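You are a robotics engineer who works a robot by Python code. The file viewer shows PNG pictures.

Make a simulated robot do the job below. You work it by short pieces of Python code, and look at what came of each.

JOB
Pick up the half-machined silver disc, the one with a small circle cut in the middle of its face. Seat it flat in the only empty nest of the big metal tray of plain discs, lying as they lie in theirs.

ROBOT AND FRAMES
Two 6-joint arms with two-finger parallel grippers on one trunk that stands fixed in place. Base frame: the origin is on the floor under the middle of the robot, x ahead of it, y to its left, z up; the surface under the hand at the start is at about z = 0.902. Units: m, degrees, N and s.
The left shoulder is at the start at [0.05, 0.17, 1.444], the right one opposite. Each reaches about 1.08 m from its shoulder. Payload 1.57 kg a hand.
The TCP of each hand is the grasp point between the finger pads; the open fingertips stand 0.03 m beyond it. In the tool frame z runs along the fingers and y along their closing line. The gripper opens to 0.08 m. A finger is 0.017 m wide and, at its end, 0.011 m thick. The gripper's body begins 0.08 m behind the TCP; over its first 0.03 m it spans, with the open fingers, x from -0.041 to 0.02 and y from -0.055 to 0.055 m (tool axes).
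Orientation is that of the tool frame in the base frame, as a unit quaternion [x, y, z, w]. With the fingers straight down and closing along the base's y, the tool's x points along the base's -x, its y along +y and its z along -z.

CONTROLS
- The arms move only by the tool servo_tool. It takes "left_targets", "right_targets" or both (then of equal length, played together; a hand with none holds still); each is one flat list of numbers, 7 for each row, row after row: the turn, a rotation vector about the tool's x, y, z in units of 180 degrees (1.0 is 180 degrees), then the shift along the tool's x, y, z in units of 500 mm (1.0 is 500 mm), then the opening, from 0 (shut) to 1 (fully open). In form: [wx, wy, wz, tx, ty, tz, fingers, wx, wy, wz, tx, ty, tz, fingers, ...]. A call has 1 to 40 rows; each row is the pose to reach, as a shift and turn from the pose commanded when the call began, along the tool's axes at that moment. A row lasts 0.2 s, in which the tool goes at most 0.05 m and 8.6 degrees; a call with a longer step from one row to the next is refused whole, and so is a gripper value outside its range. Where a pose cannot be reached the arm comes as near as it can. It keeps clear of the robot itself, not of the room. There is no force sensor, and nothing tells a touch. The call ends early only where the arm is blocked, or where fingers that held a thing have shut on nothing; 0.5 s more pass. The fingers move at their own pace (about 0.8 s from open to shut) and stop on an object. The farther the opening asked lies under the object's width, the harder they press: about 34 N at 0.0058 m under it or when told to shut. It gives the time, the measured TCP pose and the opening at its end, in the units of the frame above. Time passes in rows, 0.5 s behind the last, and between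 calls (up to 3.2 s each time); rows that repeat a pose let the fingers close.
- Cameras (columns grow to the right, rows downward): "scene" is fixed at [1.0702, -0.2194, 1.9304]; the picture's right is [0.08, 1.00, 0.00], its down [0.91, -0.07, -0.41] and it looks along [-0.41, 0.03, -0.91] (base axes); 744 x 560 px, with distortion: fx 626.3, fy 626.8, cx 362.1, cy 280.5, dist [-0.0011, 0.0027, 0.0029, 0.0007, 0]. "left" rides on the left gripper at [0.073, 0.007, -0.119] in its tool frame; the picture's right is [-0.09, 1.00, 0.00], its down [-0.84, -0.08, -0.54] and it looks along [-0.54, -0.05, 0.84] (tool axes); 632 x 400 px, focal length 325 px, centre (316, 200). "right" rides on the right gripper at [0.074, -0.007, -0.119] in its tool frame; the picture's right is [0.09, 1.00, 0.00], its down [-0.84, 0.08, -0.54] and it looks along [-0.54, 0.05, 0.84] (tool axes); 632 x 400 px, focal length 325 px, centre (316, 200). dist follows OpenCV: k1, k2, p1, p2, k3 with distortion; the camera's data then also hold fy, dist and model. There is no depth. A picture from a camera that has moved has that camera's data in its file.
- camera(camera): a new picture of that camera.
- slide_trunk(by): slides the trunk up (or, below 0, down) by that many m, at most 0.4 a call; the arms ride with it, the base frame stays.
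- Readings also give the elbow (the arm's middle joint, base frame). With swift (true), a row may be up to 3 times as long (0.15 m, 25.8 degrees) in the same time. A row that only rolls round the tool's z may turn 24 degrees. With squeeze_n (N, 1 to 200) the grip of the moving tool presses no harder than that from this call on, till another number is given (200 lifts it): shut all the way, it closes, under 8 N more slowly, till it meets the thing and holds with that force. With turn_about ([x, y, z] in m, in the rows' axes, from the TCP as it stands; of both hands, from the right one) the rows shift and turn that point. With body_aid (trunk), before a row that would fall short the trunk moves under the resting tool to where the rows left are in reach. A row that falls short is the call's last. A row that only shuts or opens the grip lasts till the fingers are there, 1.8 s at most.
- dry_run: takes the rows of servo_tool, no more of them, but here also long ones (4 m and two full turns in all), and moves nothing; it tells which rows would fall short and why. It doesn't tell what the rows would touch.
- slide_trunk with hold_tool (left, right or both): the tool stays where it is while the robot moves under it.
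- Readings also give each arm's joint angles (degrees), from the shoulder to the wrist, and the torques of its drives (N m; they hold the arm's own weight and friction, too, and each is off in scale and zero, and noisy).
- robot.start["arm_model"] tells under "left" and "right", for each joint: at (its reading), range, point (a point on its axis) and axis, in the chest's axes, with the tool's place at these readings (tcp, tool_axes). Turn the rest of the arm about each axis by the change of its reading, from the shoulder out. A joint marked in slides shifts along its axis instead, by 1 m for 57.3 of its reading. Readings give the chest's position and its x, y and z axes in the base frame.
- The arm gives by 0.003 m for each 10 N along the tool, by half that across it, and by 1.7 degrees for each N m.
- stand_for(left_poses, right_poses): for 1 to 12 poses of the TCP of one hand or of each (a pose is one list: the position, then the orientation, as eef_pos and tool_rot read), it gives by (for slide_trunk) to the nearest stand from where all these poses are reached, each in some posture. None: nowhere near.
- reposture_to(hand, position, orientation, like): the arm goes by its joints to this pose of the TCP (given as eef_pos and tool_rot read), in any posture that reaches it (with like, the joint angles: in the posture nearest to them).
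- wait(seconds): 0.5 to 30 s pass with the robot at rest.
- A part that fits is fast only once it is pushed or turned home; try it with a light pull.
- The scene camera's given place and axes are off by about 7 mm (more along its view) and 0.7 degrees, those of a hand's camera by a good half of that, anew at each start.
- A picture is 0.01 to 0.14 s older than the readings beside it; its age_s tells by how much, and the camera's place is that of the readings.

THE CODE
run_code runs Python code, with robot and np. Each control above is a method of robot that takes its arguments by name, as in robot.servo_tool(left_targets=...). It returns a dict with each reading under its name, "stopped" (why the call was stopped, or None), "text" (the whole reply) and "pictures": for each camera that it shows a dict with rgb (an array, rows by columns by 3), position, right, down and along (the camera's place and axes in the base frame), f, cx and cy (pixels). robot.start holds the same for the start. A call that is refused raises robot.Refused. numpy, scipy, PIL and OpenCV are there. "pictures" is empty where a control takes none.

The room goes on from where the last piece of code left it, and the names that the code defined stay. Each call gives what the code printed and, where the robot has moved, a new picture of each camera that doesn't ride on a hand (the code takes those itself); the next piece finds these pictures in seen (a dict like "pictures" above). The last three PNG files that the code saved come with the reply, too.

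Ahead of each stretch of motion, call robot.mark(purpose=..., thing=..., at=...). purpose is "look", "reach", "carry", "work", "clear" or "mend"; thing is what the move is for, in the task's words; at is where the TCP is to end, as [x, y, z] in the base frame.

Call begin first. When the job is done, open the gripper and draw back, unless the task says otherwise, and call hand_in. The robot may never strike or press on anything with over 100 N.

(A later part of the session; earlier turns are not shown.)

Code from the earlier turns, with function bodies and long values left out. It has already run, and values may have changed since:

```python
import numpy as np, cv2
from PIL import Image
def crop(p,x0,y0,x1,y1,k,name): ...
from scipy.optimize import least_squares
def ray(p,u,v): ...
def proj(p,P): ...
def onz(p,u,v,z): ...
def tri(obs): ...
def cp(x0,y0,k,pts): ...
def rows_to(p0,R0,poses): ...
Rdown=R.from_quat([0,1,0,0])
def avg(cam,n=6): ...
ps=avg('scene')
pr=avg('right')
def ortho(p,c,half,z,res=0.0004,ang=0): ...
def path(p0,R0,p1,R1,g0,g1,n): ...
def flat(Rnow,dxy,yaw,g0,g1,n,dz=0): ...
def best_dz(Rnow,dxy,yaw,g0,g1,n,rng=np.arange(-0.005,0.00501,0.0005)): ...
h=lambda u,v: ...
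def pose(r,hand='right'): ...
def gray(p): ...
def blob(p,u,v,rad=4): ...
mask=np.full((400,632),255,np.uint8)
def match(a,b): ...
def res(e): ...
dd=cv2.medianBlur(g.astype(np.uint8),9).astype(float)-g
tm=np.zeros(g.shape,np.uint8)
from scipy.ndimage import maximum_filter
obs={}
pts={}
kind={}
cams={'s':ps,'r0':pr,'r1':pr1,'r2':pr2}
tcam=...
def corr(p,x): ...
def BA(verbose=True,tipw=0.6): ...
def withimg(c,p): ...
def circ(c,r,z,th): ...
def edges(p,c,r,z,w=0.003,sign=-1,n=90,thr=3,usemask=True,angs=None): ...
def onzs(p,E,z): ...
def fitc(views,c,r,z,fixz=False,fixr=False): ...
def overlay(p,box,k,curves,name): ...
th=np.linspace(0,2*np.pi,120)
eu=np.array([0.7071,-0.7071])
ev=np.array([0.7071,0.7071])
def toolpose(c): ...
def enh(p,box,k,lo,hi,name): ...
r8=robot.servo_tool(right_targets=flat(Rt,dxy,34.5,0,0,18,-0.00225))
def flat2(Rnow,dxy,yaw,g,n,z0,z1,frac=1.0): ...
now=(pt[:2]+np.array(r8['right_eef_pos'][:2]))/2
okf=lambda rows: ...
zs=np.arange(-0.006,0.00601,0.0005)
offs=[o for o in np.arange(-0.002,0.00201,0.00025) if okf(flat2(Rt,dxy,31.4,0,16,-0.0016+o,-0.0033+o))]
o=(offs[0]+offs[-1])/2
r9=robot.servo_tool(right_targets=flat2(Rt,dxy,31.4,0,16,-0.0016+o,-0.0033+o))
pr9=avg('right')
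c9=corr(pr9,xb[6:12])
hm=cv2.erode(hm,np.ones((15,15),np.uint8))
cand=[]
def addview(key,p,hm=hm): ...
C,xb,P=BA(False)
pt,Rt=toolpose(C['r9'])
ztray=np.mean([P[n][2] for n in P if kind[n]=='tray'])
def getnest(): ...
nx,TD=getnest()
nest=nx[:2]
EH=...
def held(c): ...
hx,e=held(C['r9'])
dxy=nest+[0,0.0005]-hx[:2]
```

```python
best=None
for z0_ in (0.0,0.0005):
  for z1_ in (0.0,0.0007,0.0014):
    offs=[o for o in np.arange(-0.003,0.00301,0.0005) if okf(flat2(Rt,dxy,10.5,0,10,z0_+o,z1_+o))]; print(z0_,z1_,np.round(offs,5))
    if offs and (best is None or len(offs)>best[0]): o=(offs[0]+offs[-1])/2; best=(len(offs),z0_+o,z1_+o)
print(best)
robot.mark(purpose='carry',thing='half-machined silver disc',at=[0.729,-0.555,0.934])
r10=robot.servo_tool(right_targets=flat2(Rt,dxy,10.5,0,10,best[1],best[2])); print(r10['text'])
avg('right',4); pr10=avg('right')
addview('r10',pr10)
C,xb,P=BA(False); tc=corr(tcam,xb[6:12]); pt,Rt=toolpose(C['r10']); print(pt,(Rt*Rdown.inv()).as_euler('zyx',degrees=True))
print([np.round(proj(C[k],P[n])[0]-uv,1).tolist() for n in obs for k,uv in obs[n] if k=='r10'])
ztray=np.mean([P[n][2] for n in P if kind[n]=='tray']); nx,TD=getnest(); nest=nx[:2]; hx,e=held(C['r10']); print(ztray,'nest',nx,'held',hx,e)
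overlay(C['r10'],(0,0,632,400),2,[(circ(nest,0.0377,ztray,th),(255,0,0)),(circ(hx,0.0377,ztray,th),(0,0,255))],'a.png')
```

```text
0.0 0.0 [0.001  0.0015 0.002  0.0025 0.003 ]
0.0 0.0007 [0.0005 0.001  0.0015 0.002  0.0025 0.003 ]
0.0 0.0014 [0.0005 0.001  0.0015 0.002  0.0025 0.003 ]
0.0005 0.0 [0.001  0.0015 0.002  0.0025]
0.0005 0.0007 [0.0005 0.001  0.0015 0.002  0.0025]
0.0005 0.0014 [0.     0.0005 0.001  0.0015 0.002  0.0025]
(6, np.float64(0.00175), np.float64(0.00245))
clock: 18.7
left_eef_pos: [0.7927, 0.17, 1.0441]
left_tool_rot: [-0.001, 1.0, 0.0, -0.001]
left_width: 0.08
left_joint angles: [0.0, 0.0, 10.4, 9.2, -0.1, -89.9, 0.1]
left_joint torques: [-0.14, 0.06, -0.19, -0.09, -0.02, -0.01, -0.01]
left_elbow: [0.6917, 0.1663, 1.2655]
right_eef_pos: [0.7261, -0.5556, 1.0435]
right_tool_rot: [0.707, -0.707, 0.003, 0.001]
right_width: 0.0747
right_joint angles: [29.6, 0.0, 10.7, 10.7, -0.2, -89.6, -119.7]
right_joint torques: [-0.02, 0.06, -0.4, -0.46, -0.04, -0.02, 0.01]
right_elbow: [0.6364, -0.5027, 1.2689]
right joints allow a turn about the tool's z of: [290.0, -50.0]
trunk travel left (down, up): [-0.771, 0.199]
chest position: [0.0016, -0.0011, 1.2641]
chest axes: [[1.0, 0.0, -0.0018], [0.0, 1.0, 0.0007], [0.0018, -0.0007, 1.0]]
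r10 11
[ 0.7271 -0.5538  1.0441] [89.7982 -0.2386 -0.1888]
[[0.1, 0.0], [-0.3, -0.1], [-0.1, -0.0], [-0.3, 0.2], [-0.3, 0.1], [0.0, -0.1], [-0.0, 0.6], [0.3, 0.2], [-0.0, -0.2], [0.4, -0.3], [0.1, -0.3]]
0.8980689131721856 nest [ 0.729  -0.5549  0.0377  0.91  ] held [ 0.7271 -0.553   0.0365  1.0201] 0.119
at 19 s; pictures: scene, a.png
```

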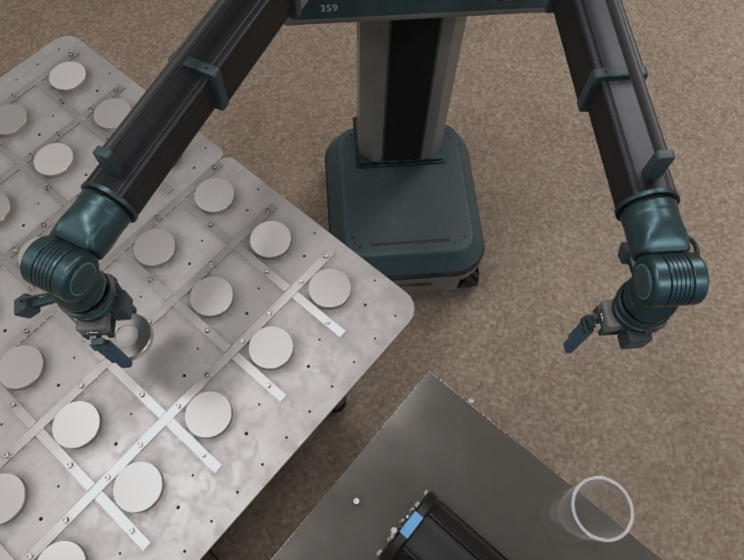

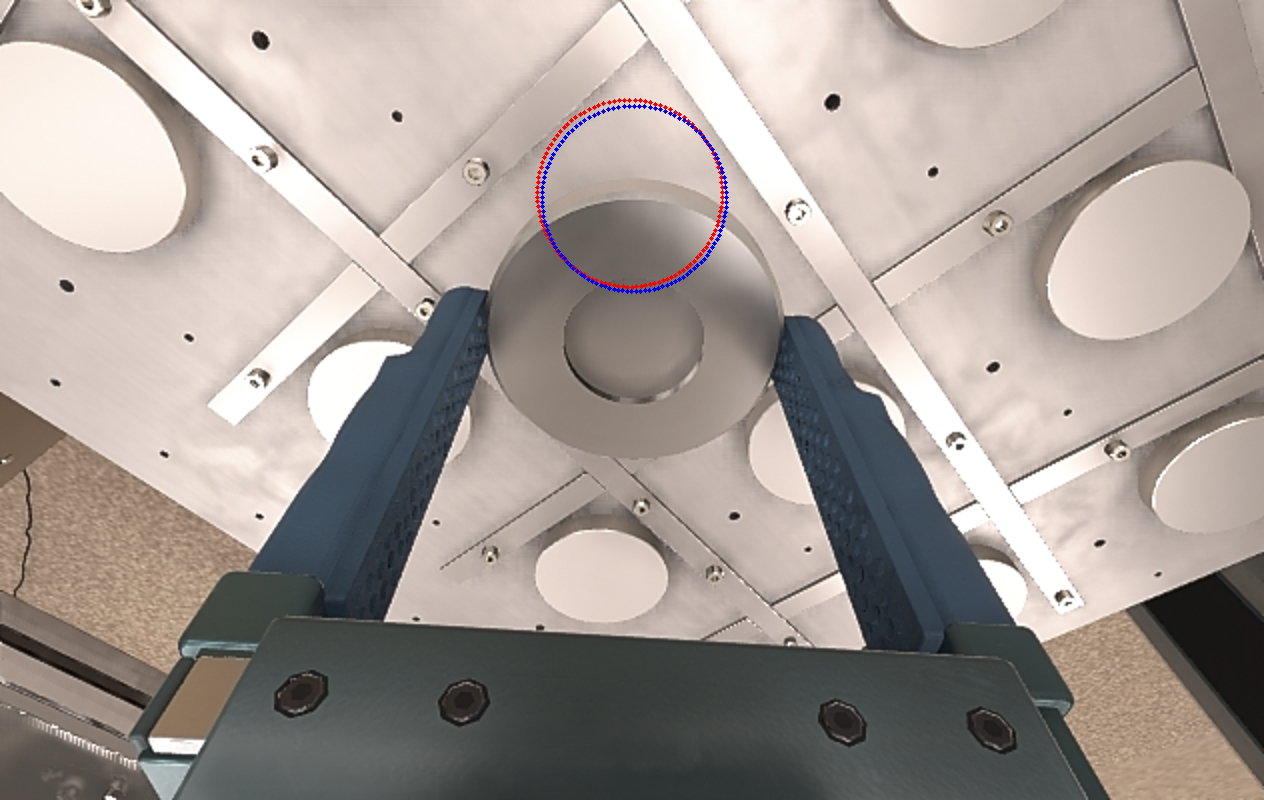

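```python
c10=C['r10']
def uvw(X): return (np.array(X)[...,:2]-nest)@np.array([eu,ev]).T
for nm,k,zz in (('a.png','r10',ztray+0.002),('b.png','r0',ztray+0.002)):
    a=ortho(C[k],nest,0.1,zz,0.0002,-45).copy()
    a=np.clip((a.astype(float)-120)*255/135,0,255).astype(np.uint8)
    cv2.circle(a,(500,500),int(0.0377/0.0002),(255,0,0),1,cv2.LINE_AA)
    q=uvw(hx)/0.0002; cv2.circle(a,(int(round(500+q[1])),int(round(500+q[0]))),int(0.0377/0.0002),(0,0,255),1,cv2.LINE_AA)
    Image.fromarray(a).save(nm)
print(uvw(hx))
enh(pr10,(220,0,420,130),6,130,255,'c.png')
for key in [(0,1),(-1,0),(-1,-1),(1,1),(-1,1)]:
    x=TD[key].copy()
    for k in ('r9','r10'):
        E=edges(C[k],x[:2],x[2],x[3],0.0015)
        if len(E)>25: print(key,k,x,fitc([(C[k],E),(C['s'],edges(C['s'],x[:2],x[2],x[3],0.002))],x[:2],x[2],x[3]))
```

```text
[-0.0027 -0.    ]
(0, 1) r9 [ 0.8338 -0.448   0.0376  0.9103] (array([ 0.8338, -0.4481,  0.0377,  0.9105]), 0.141)
(-1, 0) r9 [ 0.6237 -0.4487  0.0377  0.91  ] (array([ 0.624 , -0.4486,  0.0377,  0.9115]), 0.26)
(-1, 0) r10 [ 0.6237 -0.4487  0.0377  0.91  ] (array([ 0.6236, -0.4487,  0.0376,  0.9101]), 0.2)
(-1, -1) r10 [ 0.5185 -0.5559  0.0378  0.9099] (array([ 0.519 , -0.5557,  0.0377,  0.9112]), 0.251)
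(1, 1) r10 [ 0.9392 -0.5545  0.0377  0.9095] (array([ 0.9391, -0.5549,  0.0378,  0.9086]), 0.194)
(-1, 1) r10 [ 0.7264 -0.3445  0.0376  0.9101] (array([ 0.7261, -0.3446,  0.0378,  0.9099]), 0.198)
at 19 s; pictures: a.png, b.png, c.png
```

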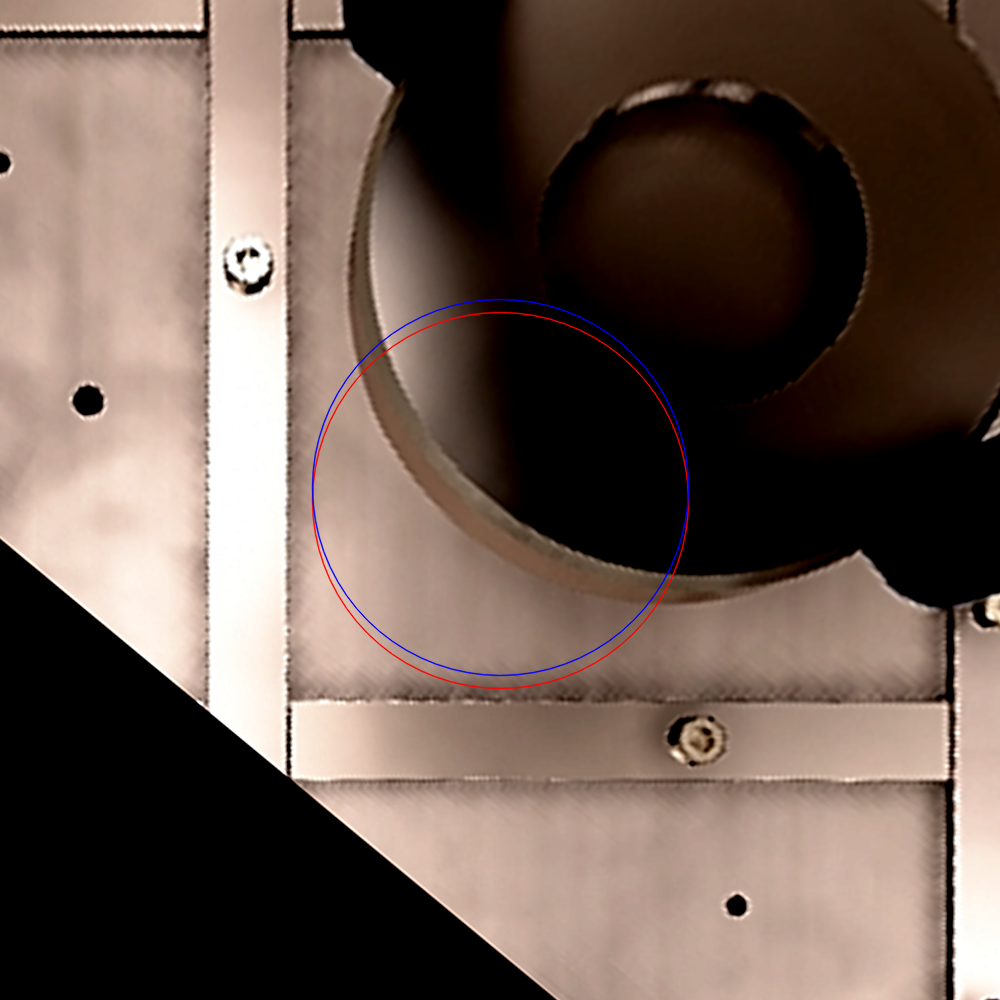

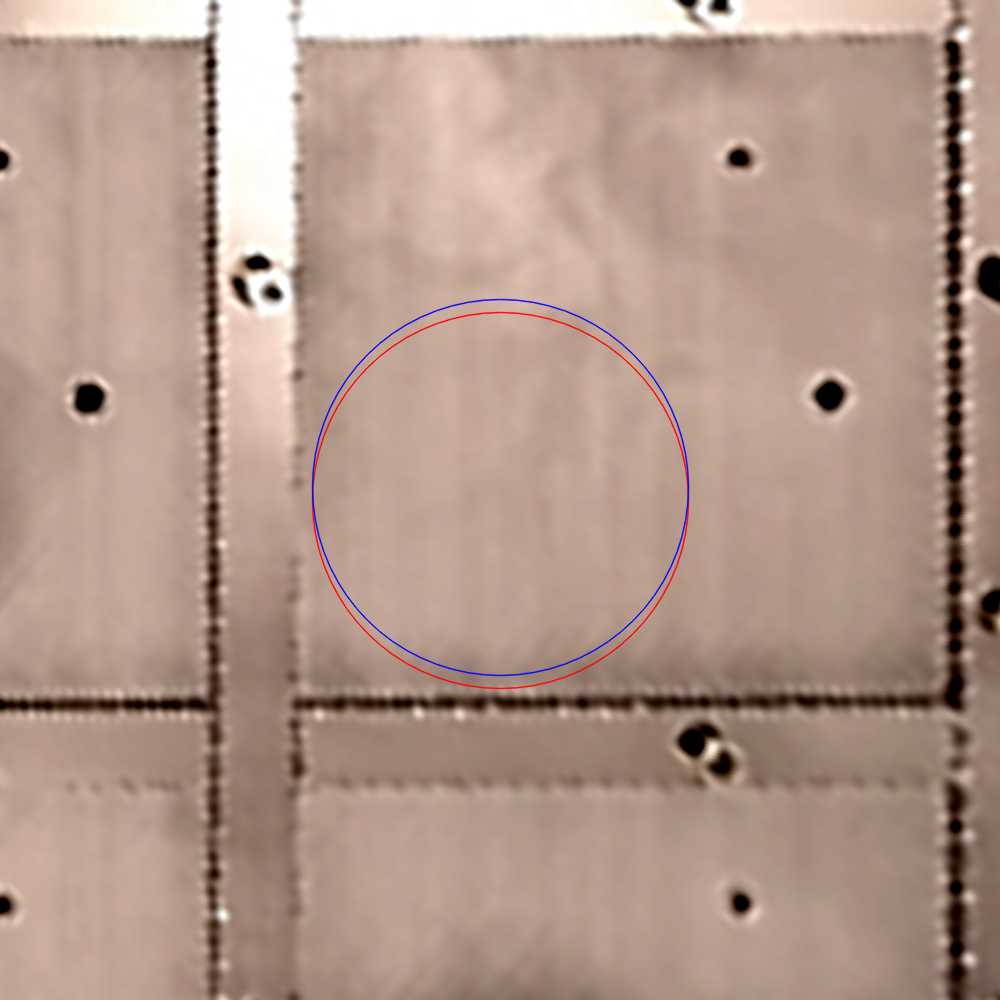

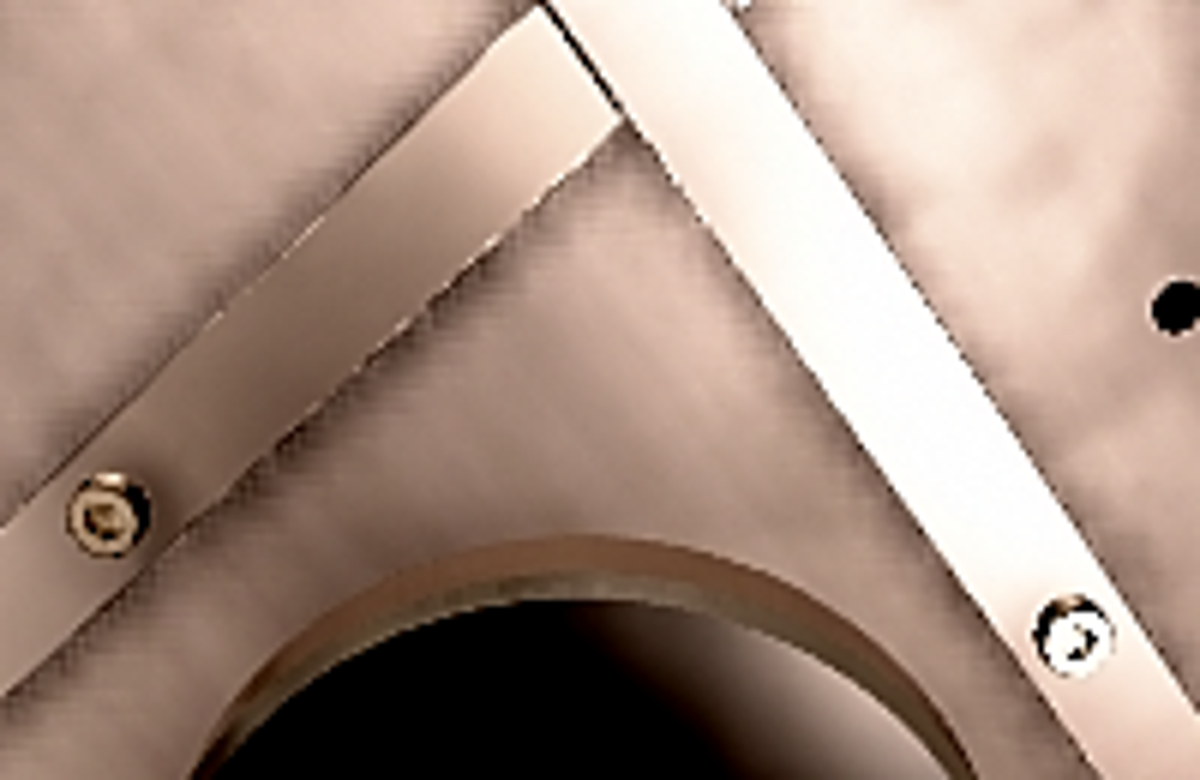

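```python
robot.mark(purpose='carry',thing='half-machined silver disc',at=[0.729,-0.555,0.935])
r11=robot.slide_trunk(by=-0.102); print(r11['text'])
avg('right',4); pr11=avg('right')
addview('r11',pr11)
C,xb,P=BA(False); tc=corr(tcam,xb[6:12]); pt,Rt=toolpose(C['r11']); print(pt,(Rt*Rdown.inv()).as_euler('zyx',degrees=True),toolpose(C['r10'])[0])
print([np.round(proj(C[k],P[n])[0]-uv,1).tolist() for n in obs for k,uv in obs[n] if k=='r11'])
ztray=np.mean([P[n][2] for n in P if kind[n]=='tray']); nx,TD=getnest(); nest=nx[:2]; hx,e=held(C['r11']); print(ztray,P['corner'],'nest',nx,'held',hx,e,uvw(hx))
overlay(C['r11'],(0,0,632,400),2,[(circ(nest,0.0377,ztray,th),(255,0,0)),(circ(hx,0.0365,hx[3],th),(0,0,255))],'a.png')
a=ortho(C['r11'],nest,0.1,ztray+0.0032,0.0002,-45).copy()
cv2.circle(a,(500,500),int(0.0377/0.0002),(255,0,0),1,cv2.LINE_AA)
q=uvw(hx)/0.0002; cv2.circle(a,(int(round(500+q[1])),int(round(500+q[0]))),int(0.0377/0.0002),(0,0,255),1,cv2.LINE_AA)
Image.fromarray(a).save('b.png')
```

```text
clock: 20.4
left_eef_pos: [0.7926, 0.1705, 0.9423]
left_tool_rot: [-0.001, 1.0, 0.0, -0.001]
left_width: 0.08
left_joint angles: [0.0, 0.0, 10.4, 9.2, -0.1, -89.9, 0.1]
left_joint torques: [0.19, 0.07, -0.07, -0.07, 0.0, -0.03, 0.0]
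left_elbow: [0.691, 0.1692, 1.1654]
right_eef_pos: [0.7257, -0.5541, 0.9416]
right_tool_rot: [-0.707, 0.707, -0.003, -0.001]
right_width: 0.0747
right_joint angles: [29.6, 0.0, 10.7, 10.7, -0.2, -89.6, -119.6]
right_joint torques: [-0.3, 0.06, 0.48, 0.39, -0.01, 0.05, 0.02]
right_elbow: [0.6372, -0.5037, 1.1618]
trunk travel left (down, up): [-0.669, 0.301]
chest position: [0.002, -0.001, 1.1626]
chest axes: [[1.0, 0.0, -0.0017], [0.0, 1.0, 0.0006], [0.0017, -0.0006, 1.0]]
r11 3
[ 0.7273 -0.5524  0.9415] [90.0757 -0.2177 -0.3439] [ 0.7268 -0.5542  1.0446]
[[-0.1, -0.3], [-0.2, -0.3], [0.0, 0.5]]
0.8986029469947889 [ 0.8052 -0.0882  0.9769] nest [ 0.7285 -0.5552  0.0377  0.9106] held [ 0.7272 -0.5517  0.0362  0.9175] 0.086 [-0.0034  0.0016]
at 20 s; pictures: scene, a.png, b.png
```

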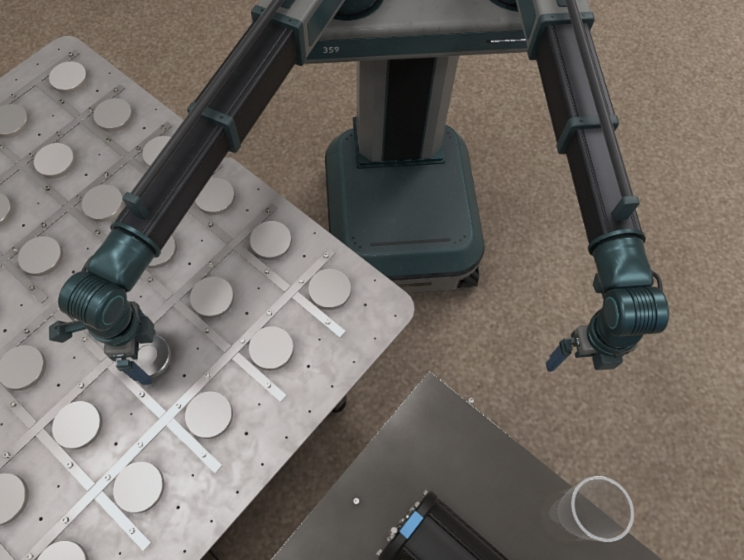

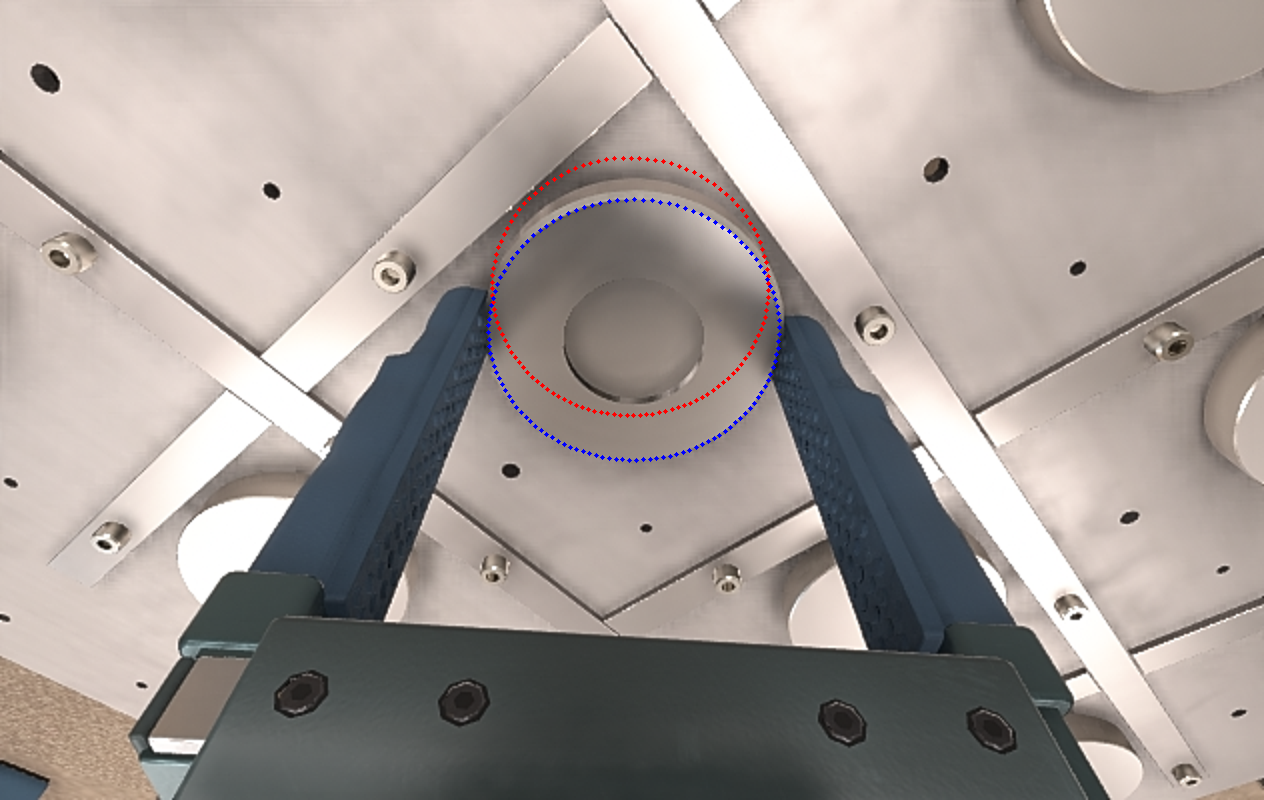

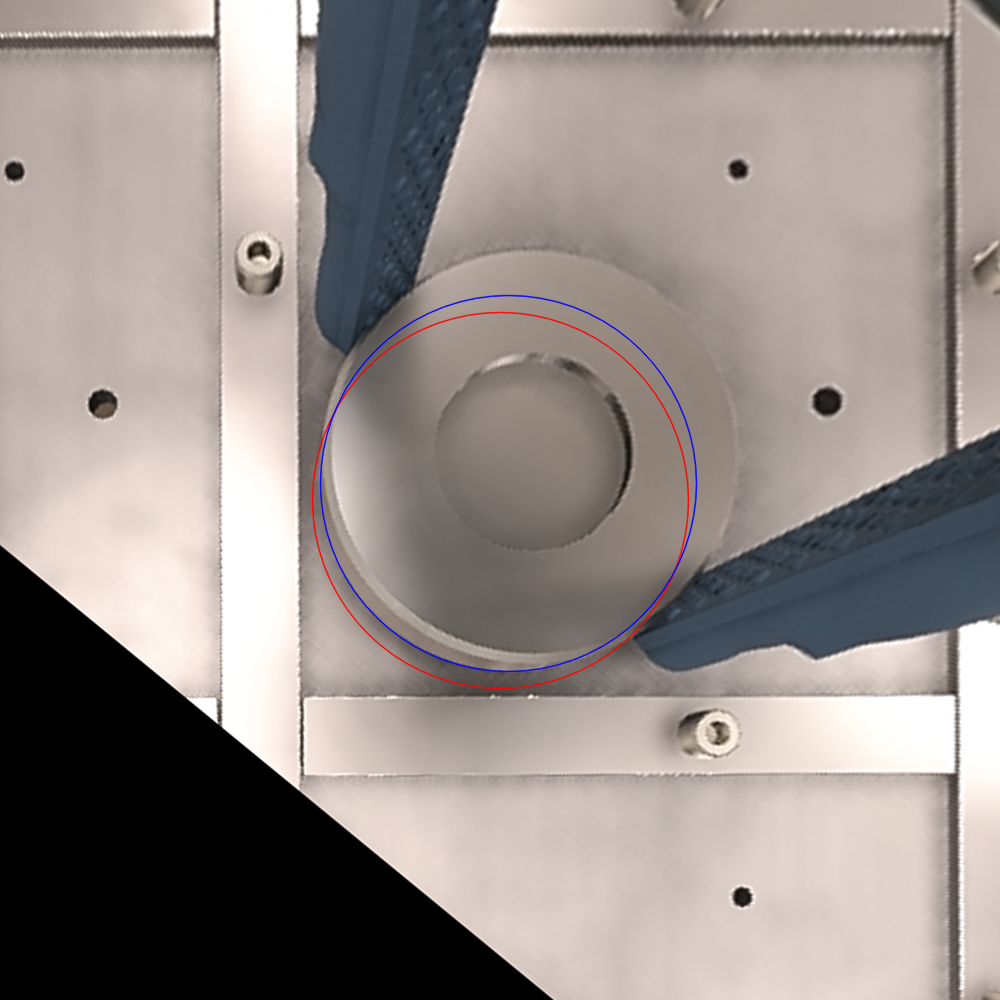

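```python
from scipy.ndimage import label as lab, binary_fill_holes
def blob2(p,u,v,rad=12):
    g=gray(p); ui,vi=int(round(u)),int(round(v)); x0,y0=max(ui-rad,0),max(vi-rad,0)
    w=cv2.resize(g[y0:vi+rad+1,x0:ui+rad+1],None,fx=6,fy=6,interpolation=cv2.INTER_CUBIC); bg=np.median(w)
    m=binary_fill_holes(w<bg-0.3*(bg-w.min())); L,n=lab(m); best=None
    for i in range(1,n+1):
        yy,xx=np.nonzero(L==i); c=np.array([x0+(xx.mean()+.5)/6-.5,y0+(yy.mean()+.5)/6-.5]); d=np.linalg.norm(c-[u,v])
        if len(xx)>60 and (best is None or d<best[0]): best=(d,c)
    return None if best is None else best[1]
for n in list(obs):
    obs[n]=[o for o in obs[n] if o[0] not in('r9','r10','r11')]
    if len(obs[n])<2: obs.pop(n)
C,xb,P=BA(False)
man={'r11':[(45,78),(271,190),(936,169),(1077,268),(511,470),(645,528),(1129,517),(1222,569),(1238,713),(141,685),(10,482)],
 'r10':[(260,40),(397,116),(832,102),(933,172),(67,286),(189,337),(55,382),(164,454),(259,516),(436,522),(734,516),(808,549),(993,367),(1067,412),(1099,543),(1158,574)],
 'r9':[(110,63),(256,113),(121,211),(252,292),(367,363),(469,425),(558,481),(639,530),(711,574),(777,614),(704,471),(792,496),(815,59),(940,265),(1039,301),(1117,444),(1195,470)]}
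for k,Lq in man.items():
    for q in Lq:
        b=blob2(cams[k],*h(*q),12 if q[1]<300 else 6); X=onz(C[k],*b,0.898)
        nm=[n for n in obs if kind[n]=='tray' and np.linalg.norm((P[n] if n in P else pts[n])[:2]-X[:2])<0.008]
        if nm: n=nm[0]
        else:
            n='n%d'%len(pts); pts[n]=X; kind[n]='tray'; obs[n]=[('s',blob(ps,*proj(C['s'],X)[0],3))]
        if not any(o[0]=='r0' for o in obs[n]):
            q0=proj(C['r0'],X)[0]
            if 8<q0[0]<622 and 8<q0[1]<300 and mask[int(q0[1]),int(q0[0])]: obs[n].append(('r0',blob(pr,*q0,3)))
        obs[n].append((k,b))
C,xb,P=BA(); tc=corr(tcam,xb[6:12])
for kk in man: print(kk,[np.round(proj(C[k],P[n])[0]-uv,1).tolist() for n in obs for k,uv in obs[n] if k==kk])
print(np.round([P[n][2] for n in P if kind[n]=='tray'],4))
ztray=np.median([P[n][2] for n in P if kind[n]=='tray']); nx,TD=getnest(); nest=nx[:2]; print(ztray,'nest',nx)
for k in ('r10','r11'):
    hx,e=held(C[k]); print(k,toolpose(C[k])[0],'held',hx,e,uvw(hx))
for nm,k in (('a.png','r11'),('b.png','r0')):
    a=ortho(C[k],nest,0.1,ztray+0.0032,0.0002,-45).copy()
    cv2.circle(a,(500,500),int(0.0377/0.0002),(255,0,0),1,cv2.LINE_AA)
    q=uvw(hx)/0.0002; cv2.circle(a,(int(round(500+q[1])),int(round(500+q[0]))),int(0.0377/0.0002),(0,0,255),1,cv2.LINE_AA)
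    Image.fromarray(a).save(nm)
```

```text
rms 0.5805427897630511 scene [-0.0005  0.0061 -0.0059 -0.0014 -0.0023 -0.007 ] right [-0.0039  0.0033 -0.0013 -0.0005 -0.0014 -0.0037]
[[ 0.0017  0.0013  0.0004  0.0006 -0.0005 -0.0003]
 [-0.0013 -0.0003  0.0007 -0.0003  0.0004  0.    ]
 [ 0.0006  0.0001 -0.     -0.0002 -0.0001 -0.0003]
 [ 0.001   0.0001 -0.0012  0.0001 -0.0001 -0.0005]
 [ 0.0002  0.0014  0.001   0.0003 -0.0004 -0.0001]
 [ 0.0004  0.0004 -0.0001  0.0005 -0.0006 -0.0008]
 [-0.0006 -0.002  -0.0011 -0.0009  0.0007  0.0014]
 [ 0.0002 -0.0015 -0.0007 -0.0008 -0.0008  0.0002]] [0.8988 0.008  0.0301] tips [ 0.4161  0.0189  0.4218 -0.0762 -0.0903  0.3514 -0.5453  0.3912]
H0 [ 0.7191 -0.1647  0.8988] [array([0.1, 0.2]), array([-0., -0.]), array([-0.,  0.]), array([ 0.1, -0. ])]
H1 [ 0.6794 -0.1252  0.8988] [array([0.1, 0. ]), array([-0.1,  0.1]), array([ 0.1, -0. ]), array([0., 0.])]
H2 [ 0.6548 -0.1768  0.8988] [array([0.1, 0.1]), array([-0., -0.]), array([-0. ,  0.1]), array([ 0. , -0.1])]
H3 [ 0.6082 -0.1557  0.8987] [array([0.1, 0.1]), array([-0.1,  0.1]), array([0.1, 0. ]), array([0., 0.])]
corner [ 0.8052 -0.0881  0.9771] [array([-0.1, -0.1]), array([ 0.2, -0.3]), array([-0.3, -0.1]), array([-0.2,  0.1]), array([ 0. , -0.1]), array([ 0.1, -0. ])]
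screw [ 0.8573 -0.0294  0.9812] [array([-0.2,  0.1]), array([0., 0.]), array([0.1, 0.2]), array([-0. , -0.1])]
bolt2 [ 0.9901 -0.2165  0.9809] [array([ 0.1, -0. ]), array([-0.2, -0.1]), array([0.1, 0.1])]
m1 [ 1.0275 -0.165   1.0243] [array([0.1, 0.1]), array([-0.1, -0.1])]
m2 [ 1.0125 -0.1547  1.0302] [array([0.4, 0.4]), array([-0.3, -0.3])]
m3 [ 1.0173 -0.1472  1.035 ] [array([-0.1, -0.1]), array([0.1, 0.1])]
m4 [ 1.0223 -0.1522  1.0473] [array([-0.2, -0.2]), array([0.1, 0.1])]
r11 [[-0.0, 0.1], [-0.0, -0.0], [0.0, -0.0], [-0.1, -0.1], [-0.0, -0.1], [-0.1, 0.0], [-0.0, 0.0], [-0.0, -0.1], [0.1, -0.0], [0.1, 0.1], [-0.0, 0.0]]
r10 [[-0.0, 0.1], [-0.1, -0.1], [-0.1, 0.0], [-0.0, -0.1], [0.0, 0.0], [-0.0, 0.1], [0.1, -0.0], [-0.0, 0.0], [-0.1, 0.0], [-0.0, -0.2], [-0.0, 0.1], [-0.1, 0.1], [0.1, 0.1], [0.1, -0.0], [-0.1, 0.0], [-0.0, -0.0]]
r9 [[-0.1, 0.0], [-0.0, -0.0], [0.1, 0.2], [0.1, 0.1], [-0.0, -0.1], [0.1, 0.1], [-0.1, 0.0], [0.1, -0.1], [0.1, -0.1], [-0.1, -0.1], [-0.1, 0.0], [0.0, -0.1], [0.0, 0.0], [0.0, 0.0], [0.0, 0.0], [0.0, -0.0], [-0.1, -0.1]]
[0.8989 0.8988 0.8992 0.8989 0.8987 0.899  0.899  0.8988 0.899  0.8989
 0.8978 0.8989 0.8989 0.8957 0.8988 0.8989 0.8988 0.8988 0.8988 0.8987
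 0.8988 0.8988 0.8988 0.8987 0.8988 0.8988 0.8989 0.8987 0.8987 0.8988
 0.8988 0.8988 0.8988 0.8987 0.8989 0.8987 0.8988 0.8988 0.8989 0.8988
 0.8989 0.8988 0.8988 0.8988 0.8988 0.8989]
0.8988046619962804 nest [ 0.728  -0.5549  0.0377  0.9107]
r10 [ 0.7274 -0.5533  1.0443] held [ 0.7273 -0.5527  0.0365  1.0207] 0.128 [-0.002   0.0011]
r11 [ 0.727  -0.554   0.9425] held [ 0.7269 -0.5534  0.0358  0.9188] 0.107 [-0.0018  0.0004]
at 20 s; pictures: a.png, b.png
```

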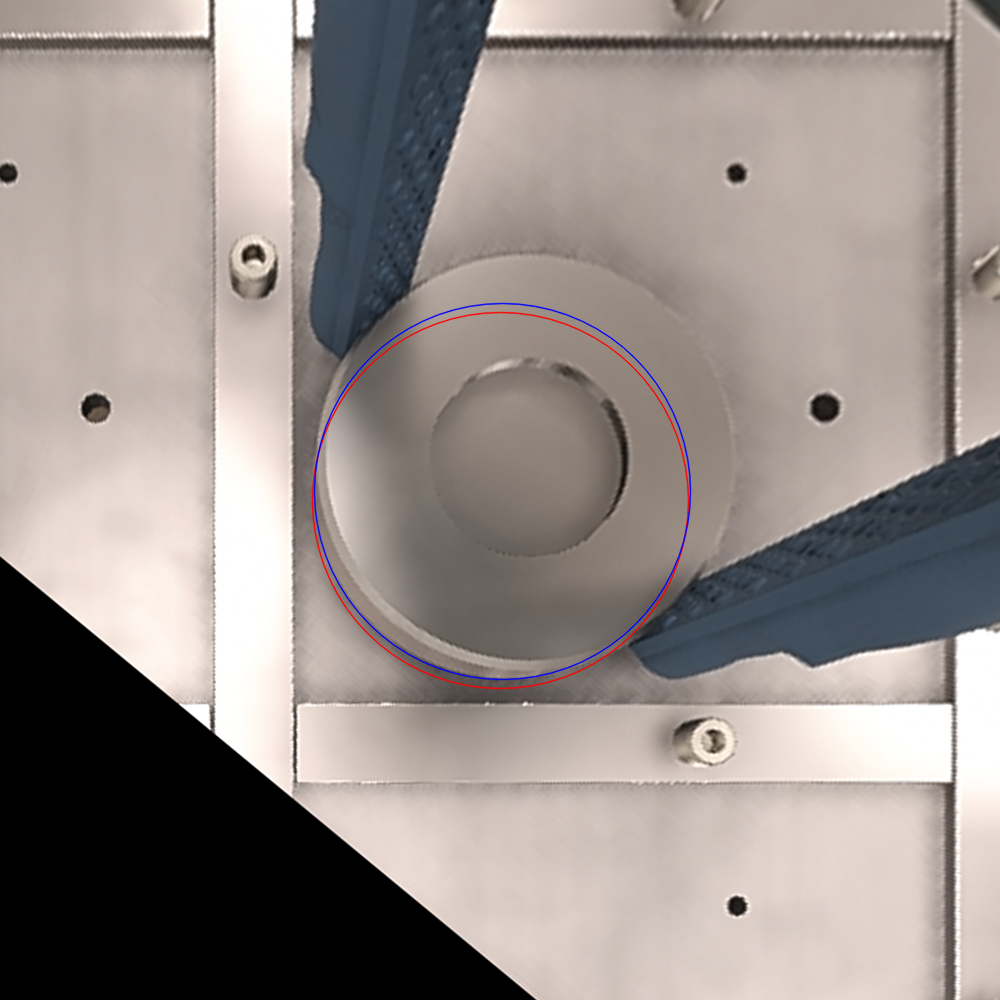

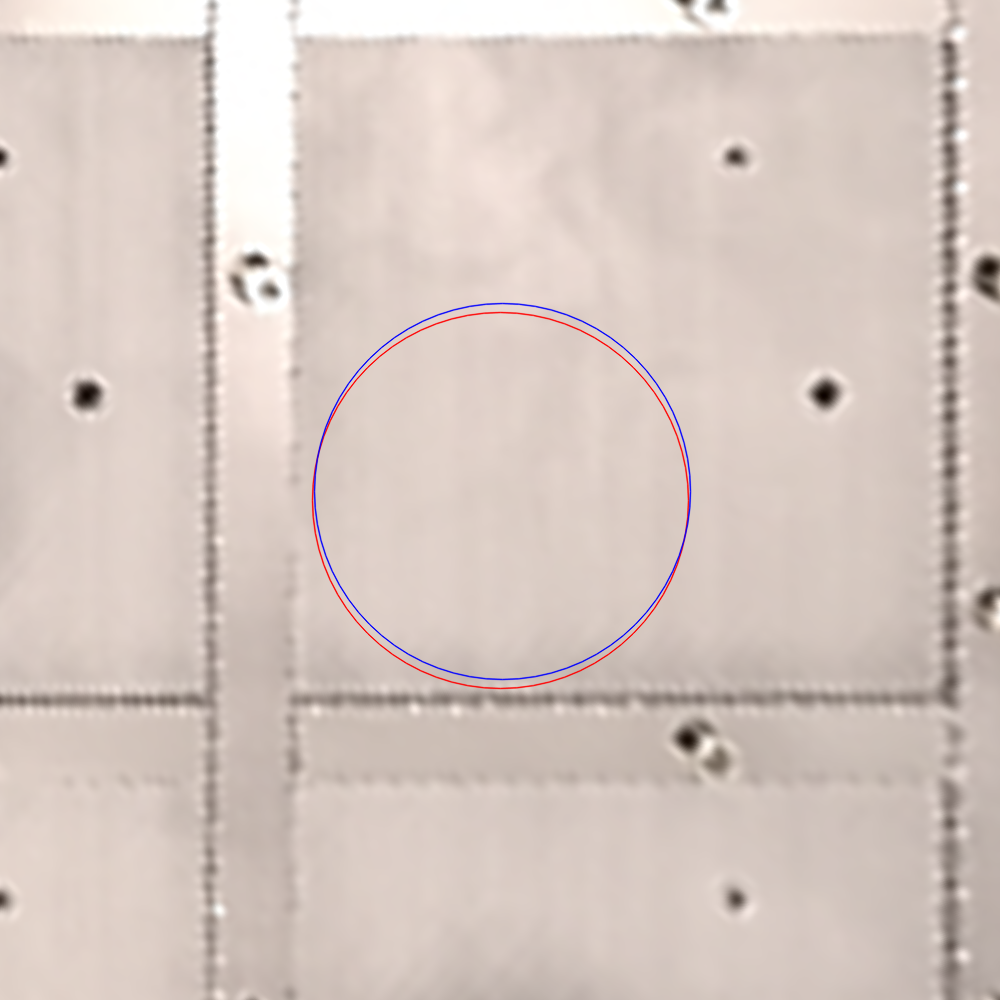

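```python
print(toolpose(C['r4'])[0][2]+0.003-P['corner'][2], toolpose(C['r11'])[0][2]-ztray)
robot.mark(purpose='carry',thing='half-machined silver disc',at=[0.727,-0.554,0.935])
r12=robot.slide_trunk(by=-0.0065); print(r12['text'])
avg('right',4); pr12=avg('right')
def locate(p,c0):
    X=[];U=[]
    for n in P:
        if kind[n]!='tray' or (P[n]-c0['position'])@c0['along']<0.05: continue
        q=proj(c0,P[n])[0]
        if 8<q[0]<623 and 8<q[1]<300 and hm[int(q[1]),int(q[0])]:
            b=blob2(p,*q,12 if q[1]<150 else 7)
            if b is not None and np.linalg.norm(b-q)<6: X.append(P[n]);U.append(b)
    X=np.array(X);U=np.array(U)
    o=least_squares(lambda x:np.r_[((proj(corr(c0,x),X)-U)/0.15).ravel(),x[:3]/.002,x[3:]/.002],np.zeros(6),x_scale=1e-3,loss='soft_l1')
    print(len(X),np.abs(o.fun).max()); return withimg(corr(c0,o.x),p)
c0=dict(C['r11']); c0['position']=c0['position']+[0,0,-0.0065]
c12=locate(pr12,c0); hx,e=held(c12); print(toolpose(c12)[0],hx,uvw(hx))
overlay(c12,(180,40,460,260),5,[(circ(hx,0.0365,hx[3],th),(0,0,255))],'a.png')
```

```text
0.03658107487204365 0.04371720558263903
clock: 21.2
left_eef_pos: [0.7942, 0.1688, 0.9346]
left_tool_rot: [-0.001, 1.0, 0.0, -0.001]
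left_width: 0.08
left_joint angles: [0.0, 0.0, 10.4, 9.2, -0.1, -89.9, 0.1]
left_joint torques: [-0.47, 0.04, -0.14, -0.22, -0.03, -0.02, 0.0]
left_elbow: [0.692, 0.1722, 1.157]
right_eef_pos: [0.7266, -0.5547, 0.935]
right_tool_rot: [-0.707, 0.707, -0.003, -0.001]
right_width: 0.0747
right_joint angles: [29.6, 0.0, 10.7, 10.7, -0.2, -89.6, -119.6]
right_joint torques: [-0.54, 0.06, 0.39, 0.33, -0.12, -0.07, 0.06]
right_elbow: [0.6368, -0.5016, 1.1577]
trunk travel left (down, up): [-0.662, 0.308]
chest position: [0.0029, -0.0013, 1.1569]
chest axes: [[1.0, 0.0, -0.0017], [0.0, 1.0, 0.0007], [0.0017, -0.0007, 1.0]]
9 10.907240999560297
[ 0.727  -0.5542  0.9357] [ 0.7269 -0.5537  0.0365  0.912 ] [-0.0016  0.0001]
at 21 s; pictures: scene, a.png
```

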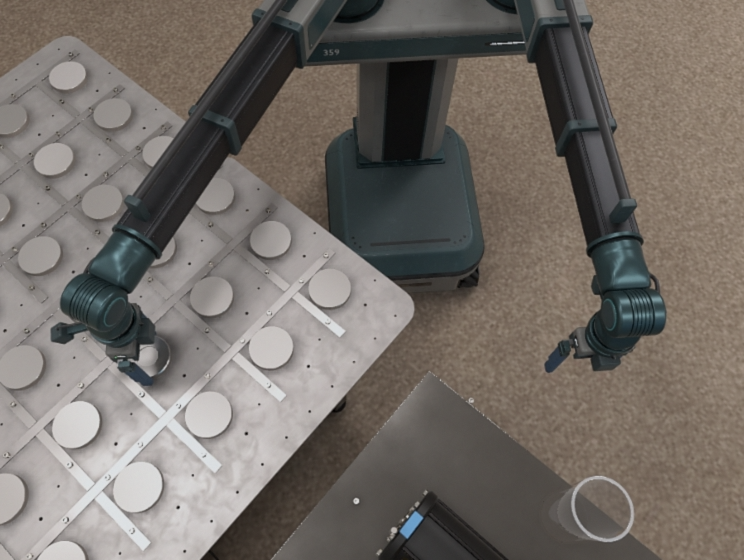

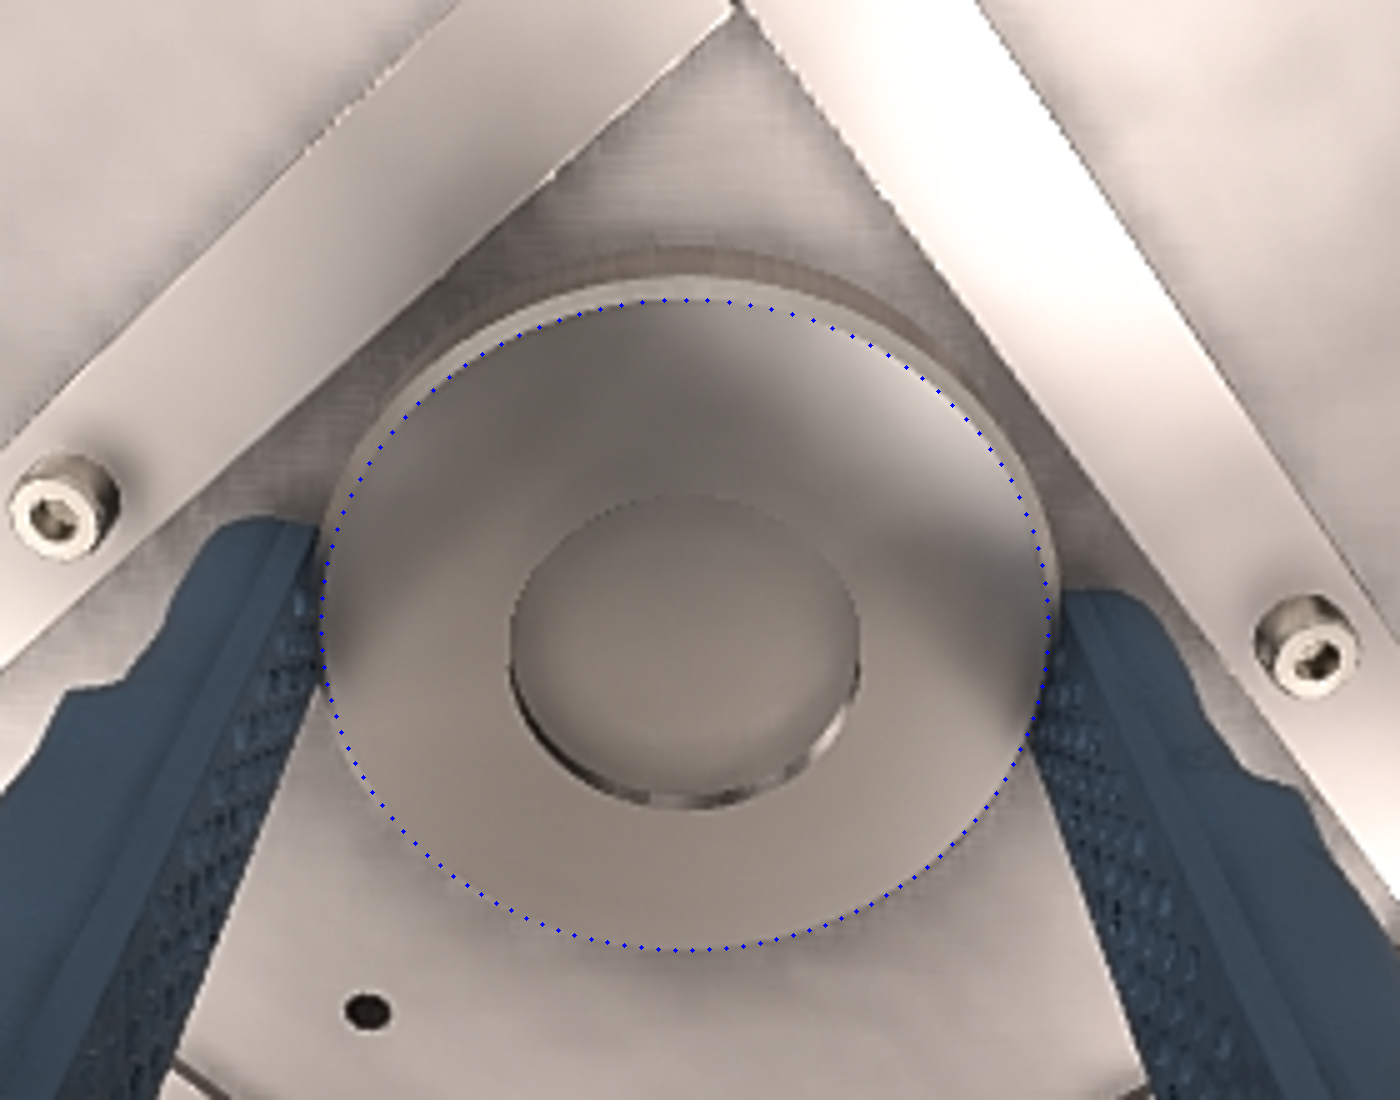

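```python
robot.mark(purpose='clear',thing='half-machined silver disc',at=[0.727,-0.554,1.085])
r13=robot.servo_tool(right_targets=[0,0,0,0,0,0,1.0]); print(r13['text'])
avg('right',4); pr13=avg('right')
overlay(withimg(c12,pr13),(180,40,460,260),5,[(circ(hx,0.0365,hx[3],th),(0,0,255))],'a.png')
```

```text
clock: 21.8
left_eef_pos: [0.7942, 0.1693, 0.9348]
left_tool_rot: [-0.001, 1.0, 0.0, -0.001]
left_width: 0.08
left_joint angles: [0.0, 0.0, 10.4, 9.2, -0.1, -89.9, 0.1]
left_joint torques: [0.09, 0.03, 0.1, 0.21, -0.02, -0.02, 0.0]
left_elbow: [0.692, 0.1722, 1.157]
right_eef_pos: [0.7265, -0.5547, 0.9352]
right_tool_rot: [-0.707, 0.707, -0.002, 0.0]
right_width: 0.0799
right_joint angles: [29.6, 0.0, 10.7, 10.7, -0.2, -89.7, -119.7]
right_joint torques: [-0.49, 0.08, -0.14, -0.25, -0.04, 0.04, 0.07]
right_elbow: [0.6368, -0.5016, 1.1577]
right joints allow a turn about the tool's z of: [290.0, -50.0]
trunk travel left (down, up): [-0.662, 0.308]
chest position: [0.0029, -0.0012, 1.157]
chest axes: [[1.0, 0.0, -0.0017], [0.0, 1.0, 0.0006], [0.0017, -0.0006, 1.0]]
at 22 s; pictures: scene, a.png
```

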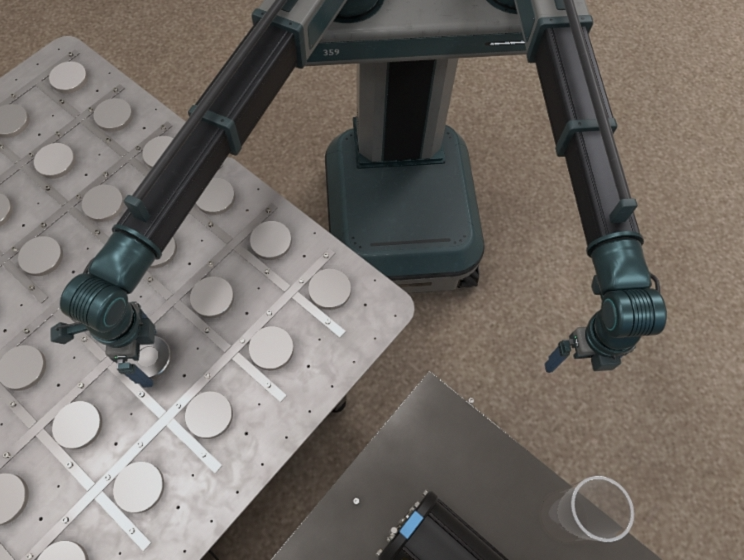

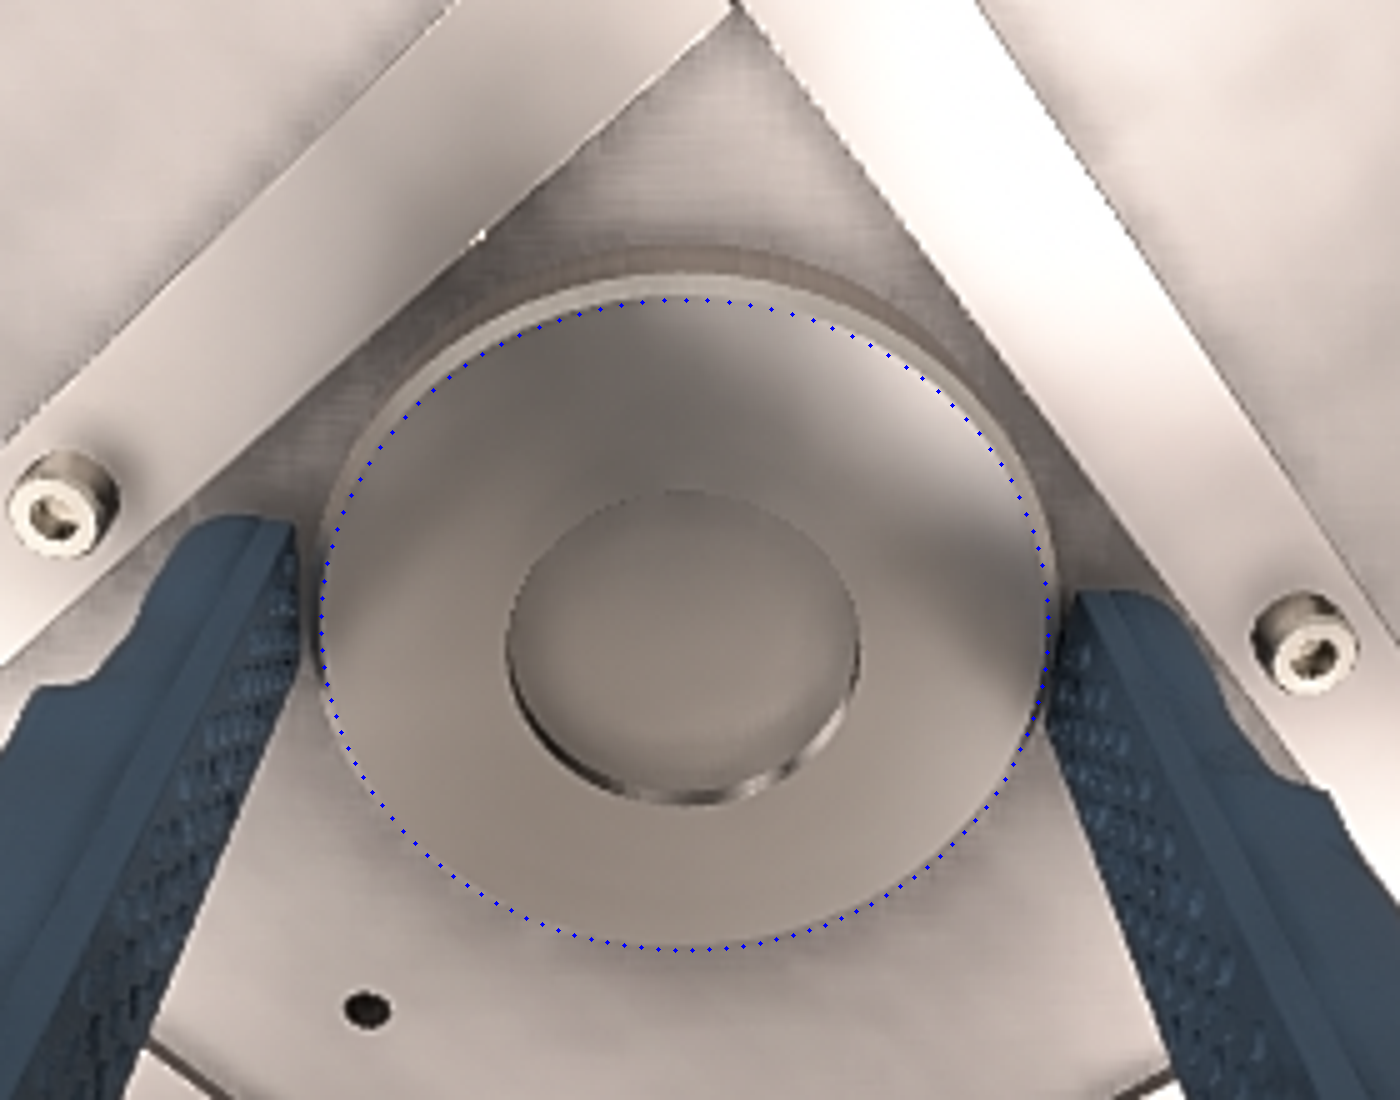

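```python
robot.mark(purpose='clear',thing='half-machined silver disc',at=[0.727,-0.554,1.135])
r14=robot.slide_trunk(by=0.2); print(r14['text'])
avg('right',4); pr14=avg('right'); ps14=avg('scene')
c14=locate(pr14,corr(pr14,xb[6:12])); cS=withimg(C['s'],ps14)
overlay(c14,(0,0,632,400),2,[(circ(hx,0.0365,0.9117,th[::3]),(0,0,255))],'a.png')
Image.fromarray(ortho(cS,nest,0.25,0.911,0.0005,-45)).save('b.png')
overlay(c14,(250,30,380,150),8,[(circ(hx,0.0365,0.9117,th[::3]),(0,0,255))],'c.png')
```

```text
clock: 24.4
left_eef_pos: [0.7926, 0.1698, 1.1352]
left_tool_rot: [-0.001, 1.0, 0.0, -0.001]
left_width: 0.08
left_joint angles: [0.0, 0.0, 10.4, 9.2, -0.1, -90.0, 0.1]
left_joint torques: [0.25, 0.02, 0.52, 0.32, 0.01, -0.02, -0.06]
left_elbow: [0.6907, 0.1703, 1.3603]
right_eef_pos: [0.7256, -0.5555, 1.1361]
right_tool_rot: [-0.707, 0.707, -0.002, 0.0]
right_width: 0.0799
right_joint angles: [29.6, 0.0, 10.7, 10.7, -0.2, -89.7, -119.6]
right_joint torques: [-0.66, 0.06, 0.56, 0.46, -0.08, 0.02, 0.05]
right_elbow: [0.6367, -0.5032, 1.3599]
trunk travel left (down, up): [-0.862, 0.108]
chest position: [0.0021, -0.0009, 1.3576]
chest axes: [[1.0, 0.0, -0.0015], [0.0, 1.0, 0.0005], [0.0015, -0.0005, 1.0]]
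18 18.734001127843385
at 24 s; pictures: scene, a.png, b.png, c.png
```

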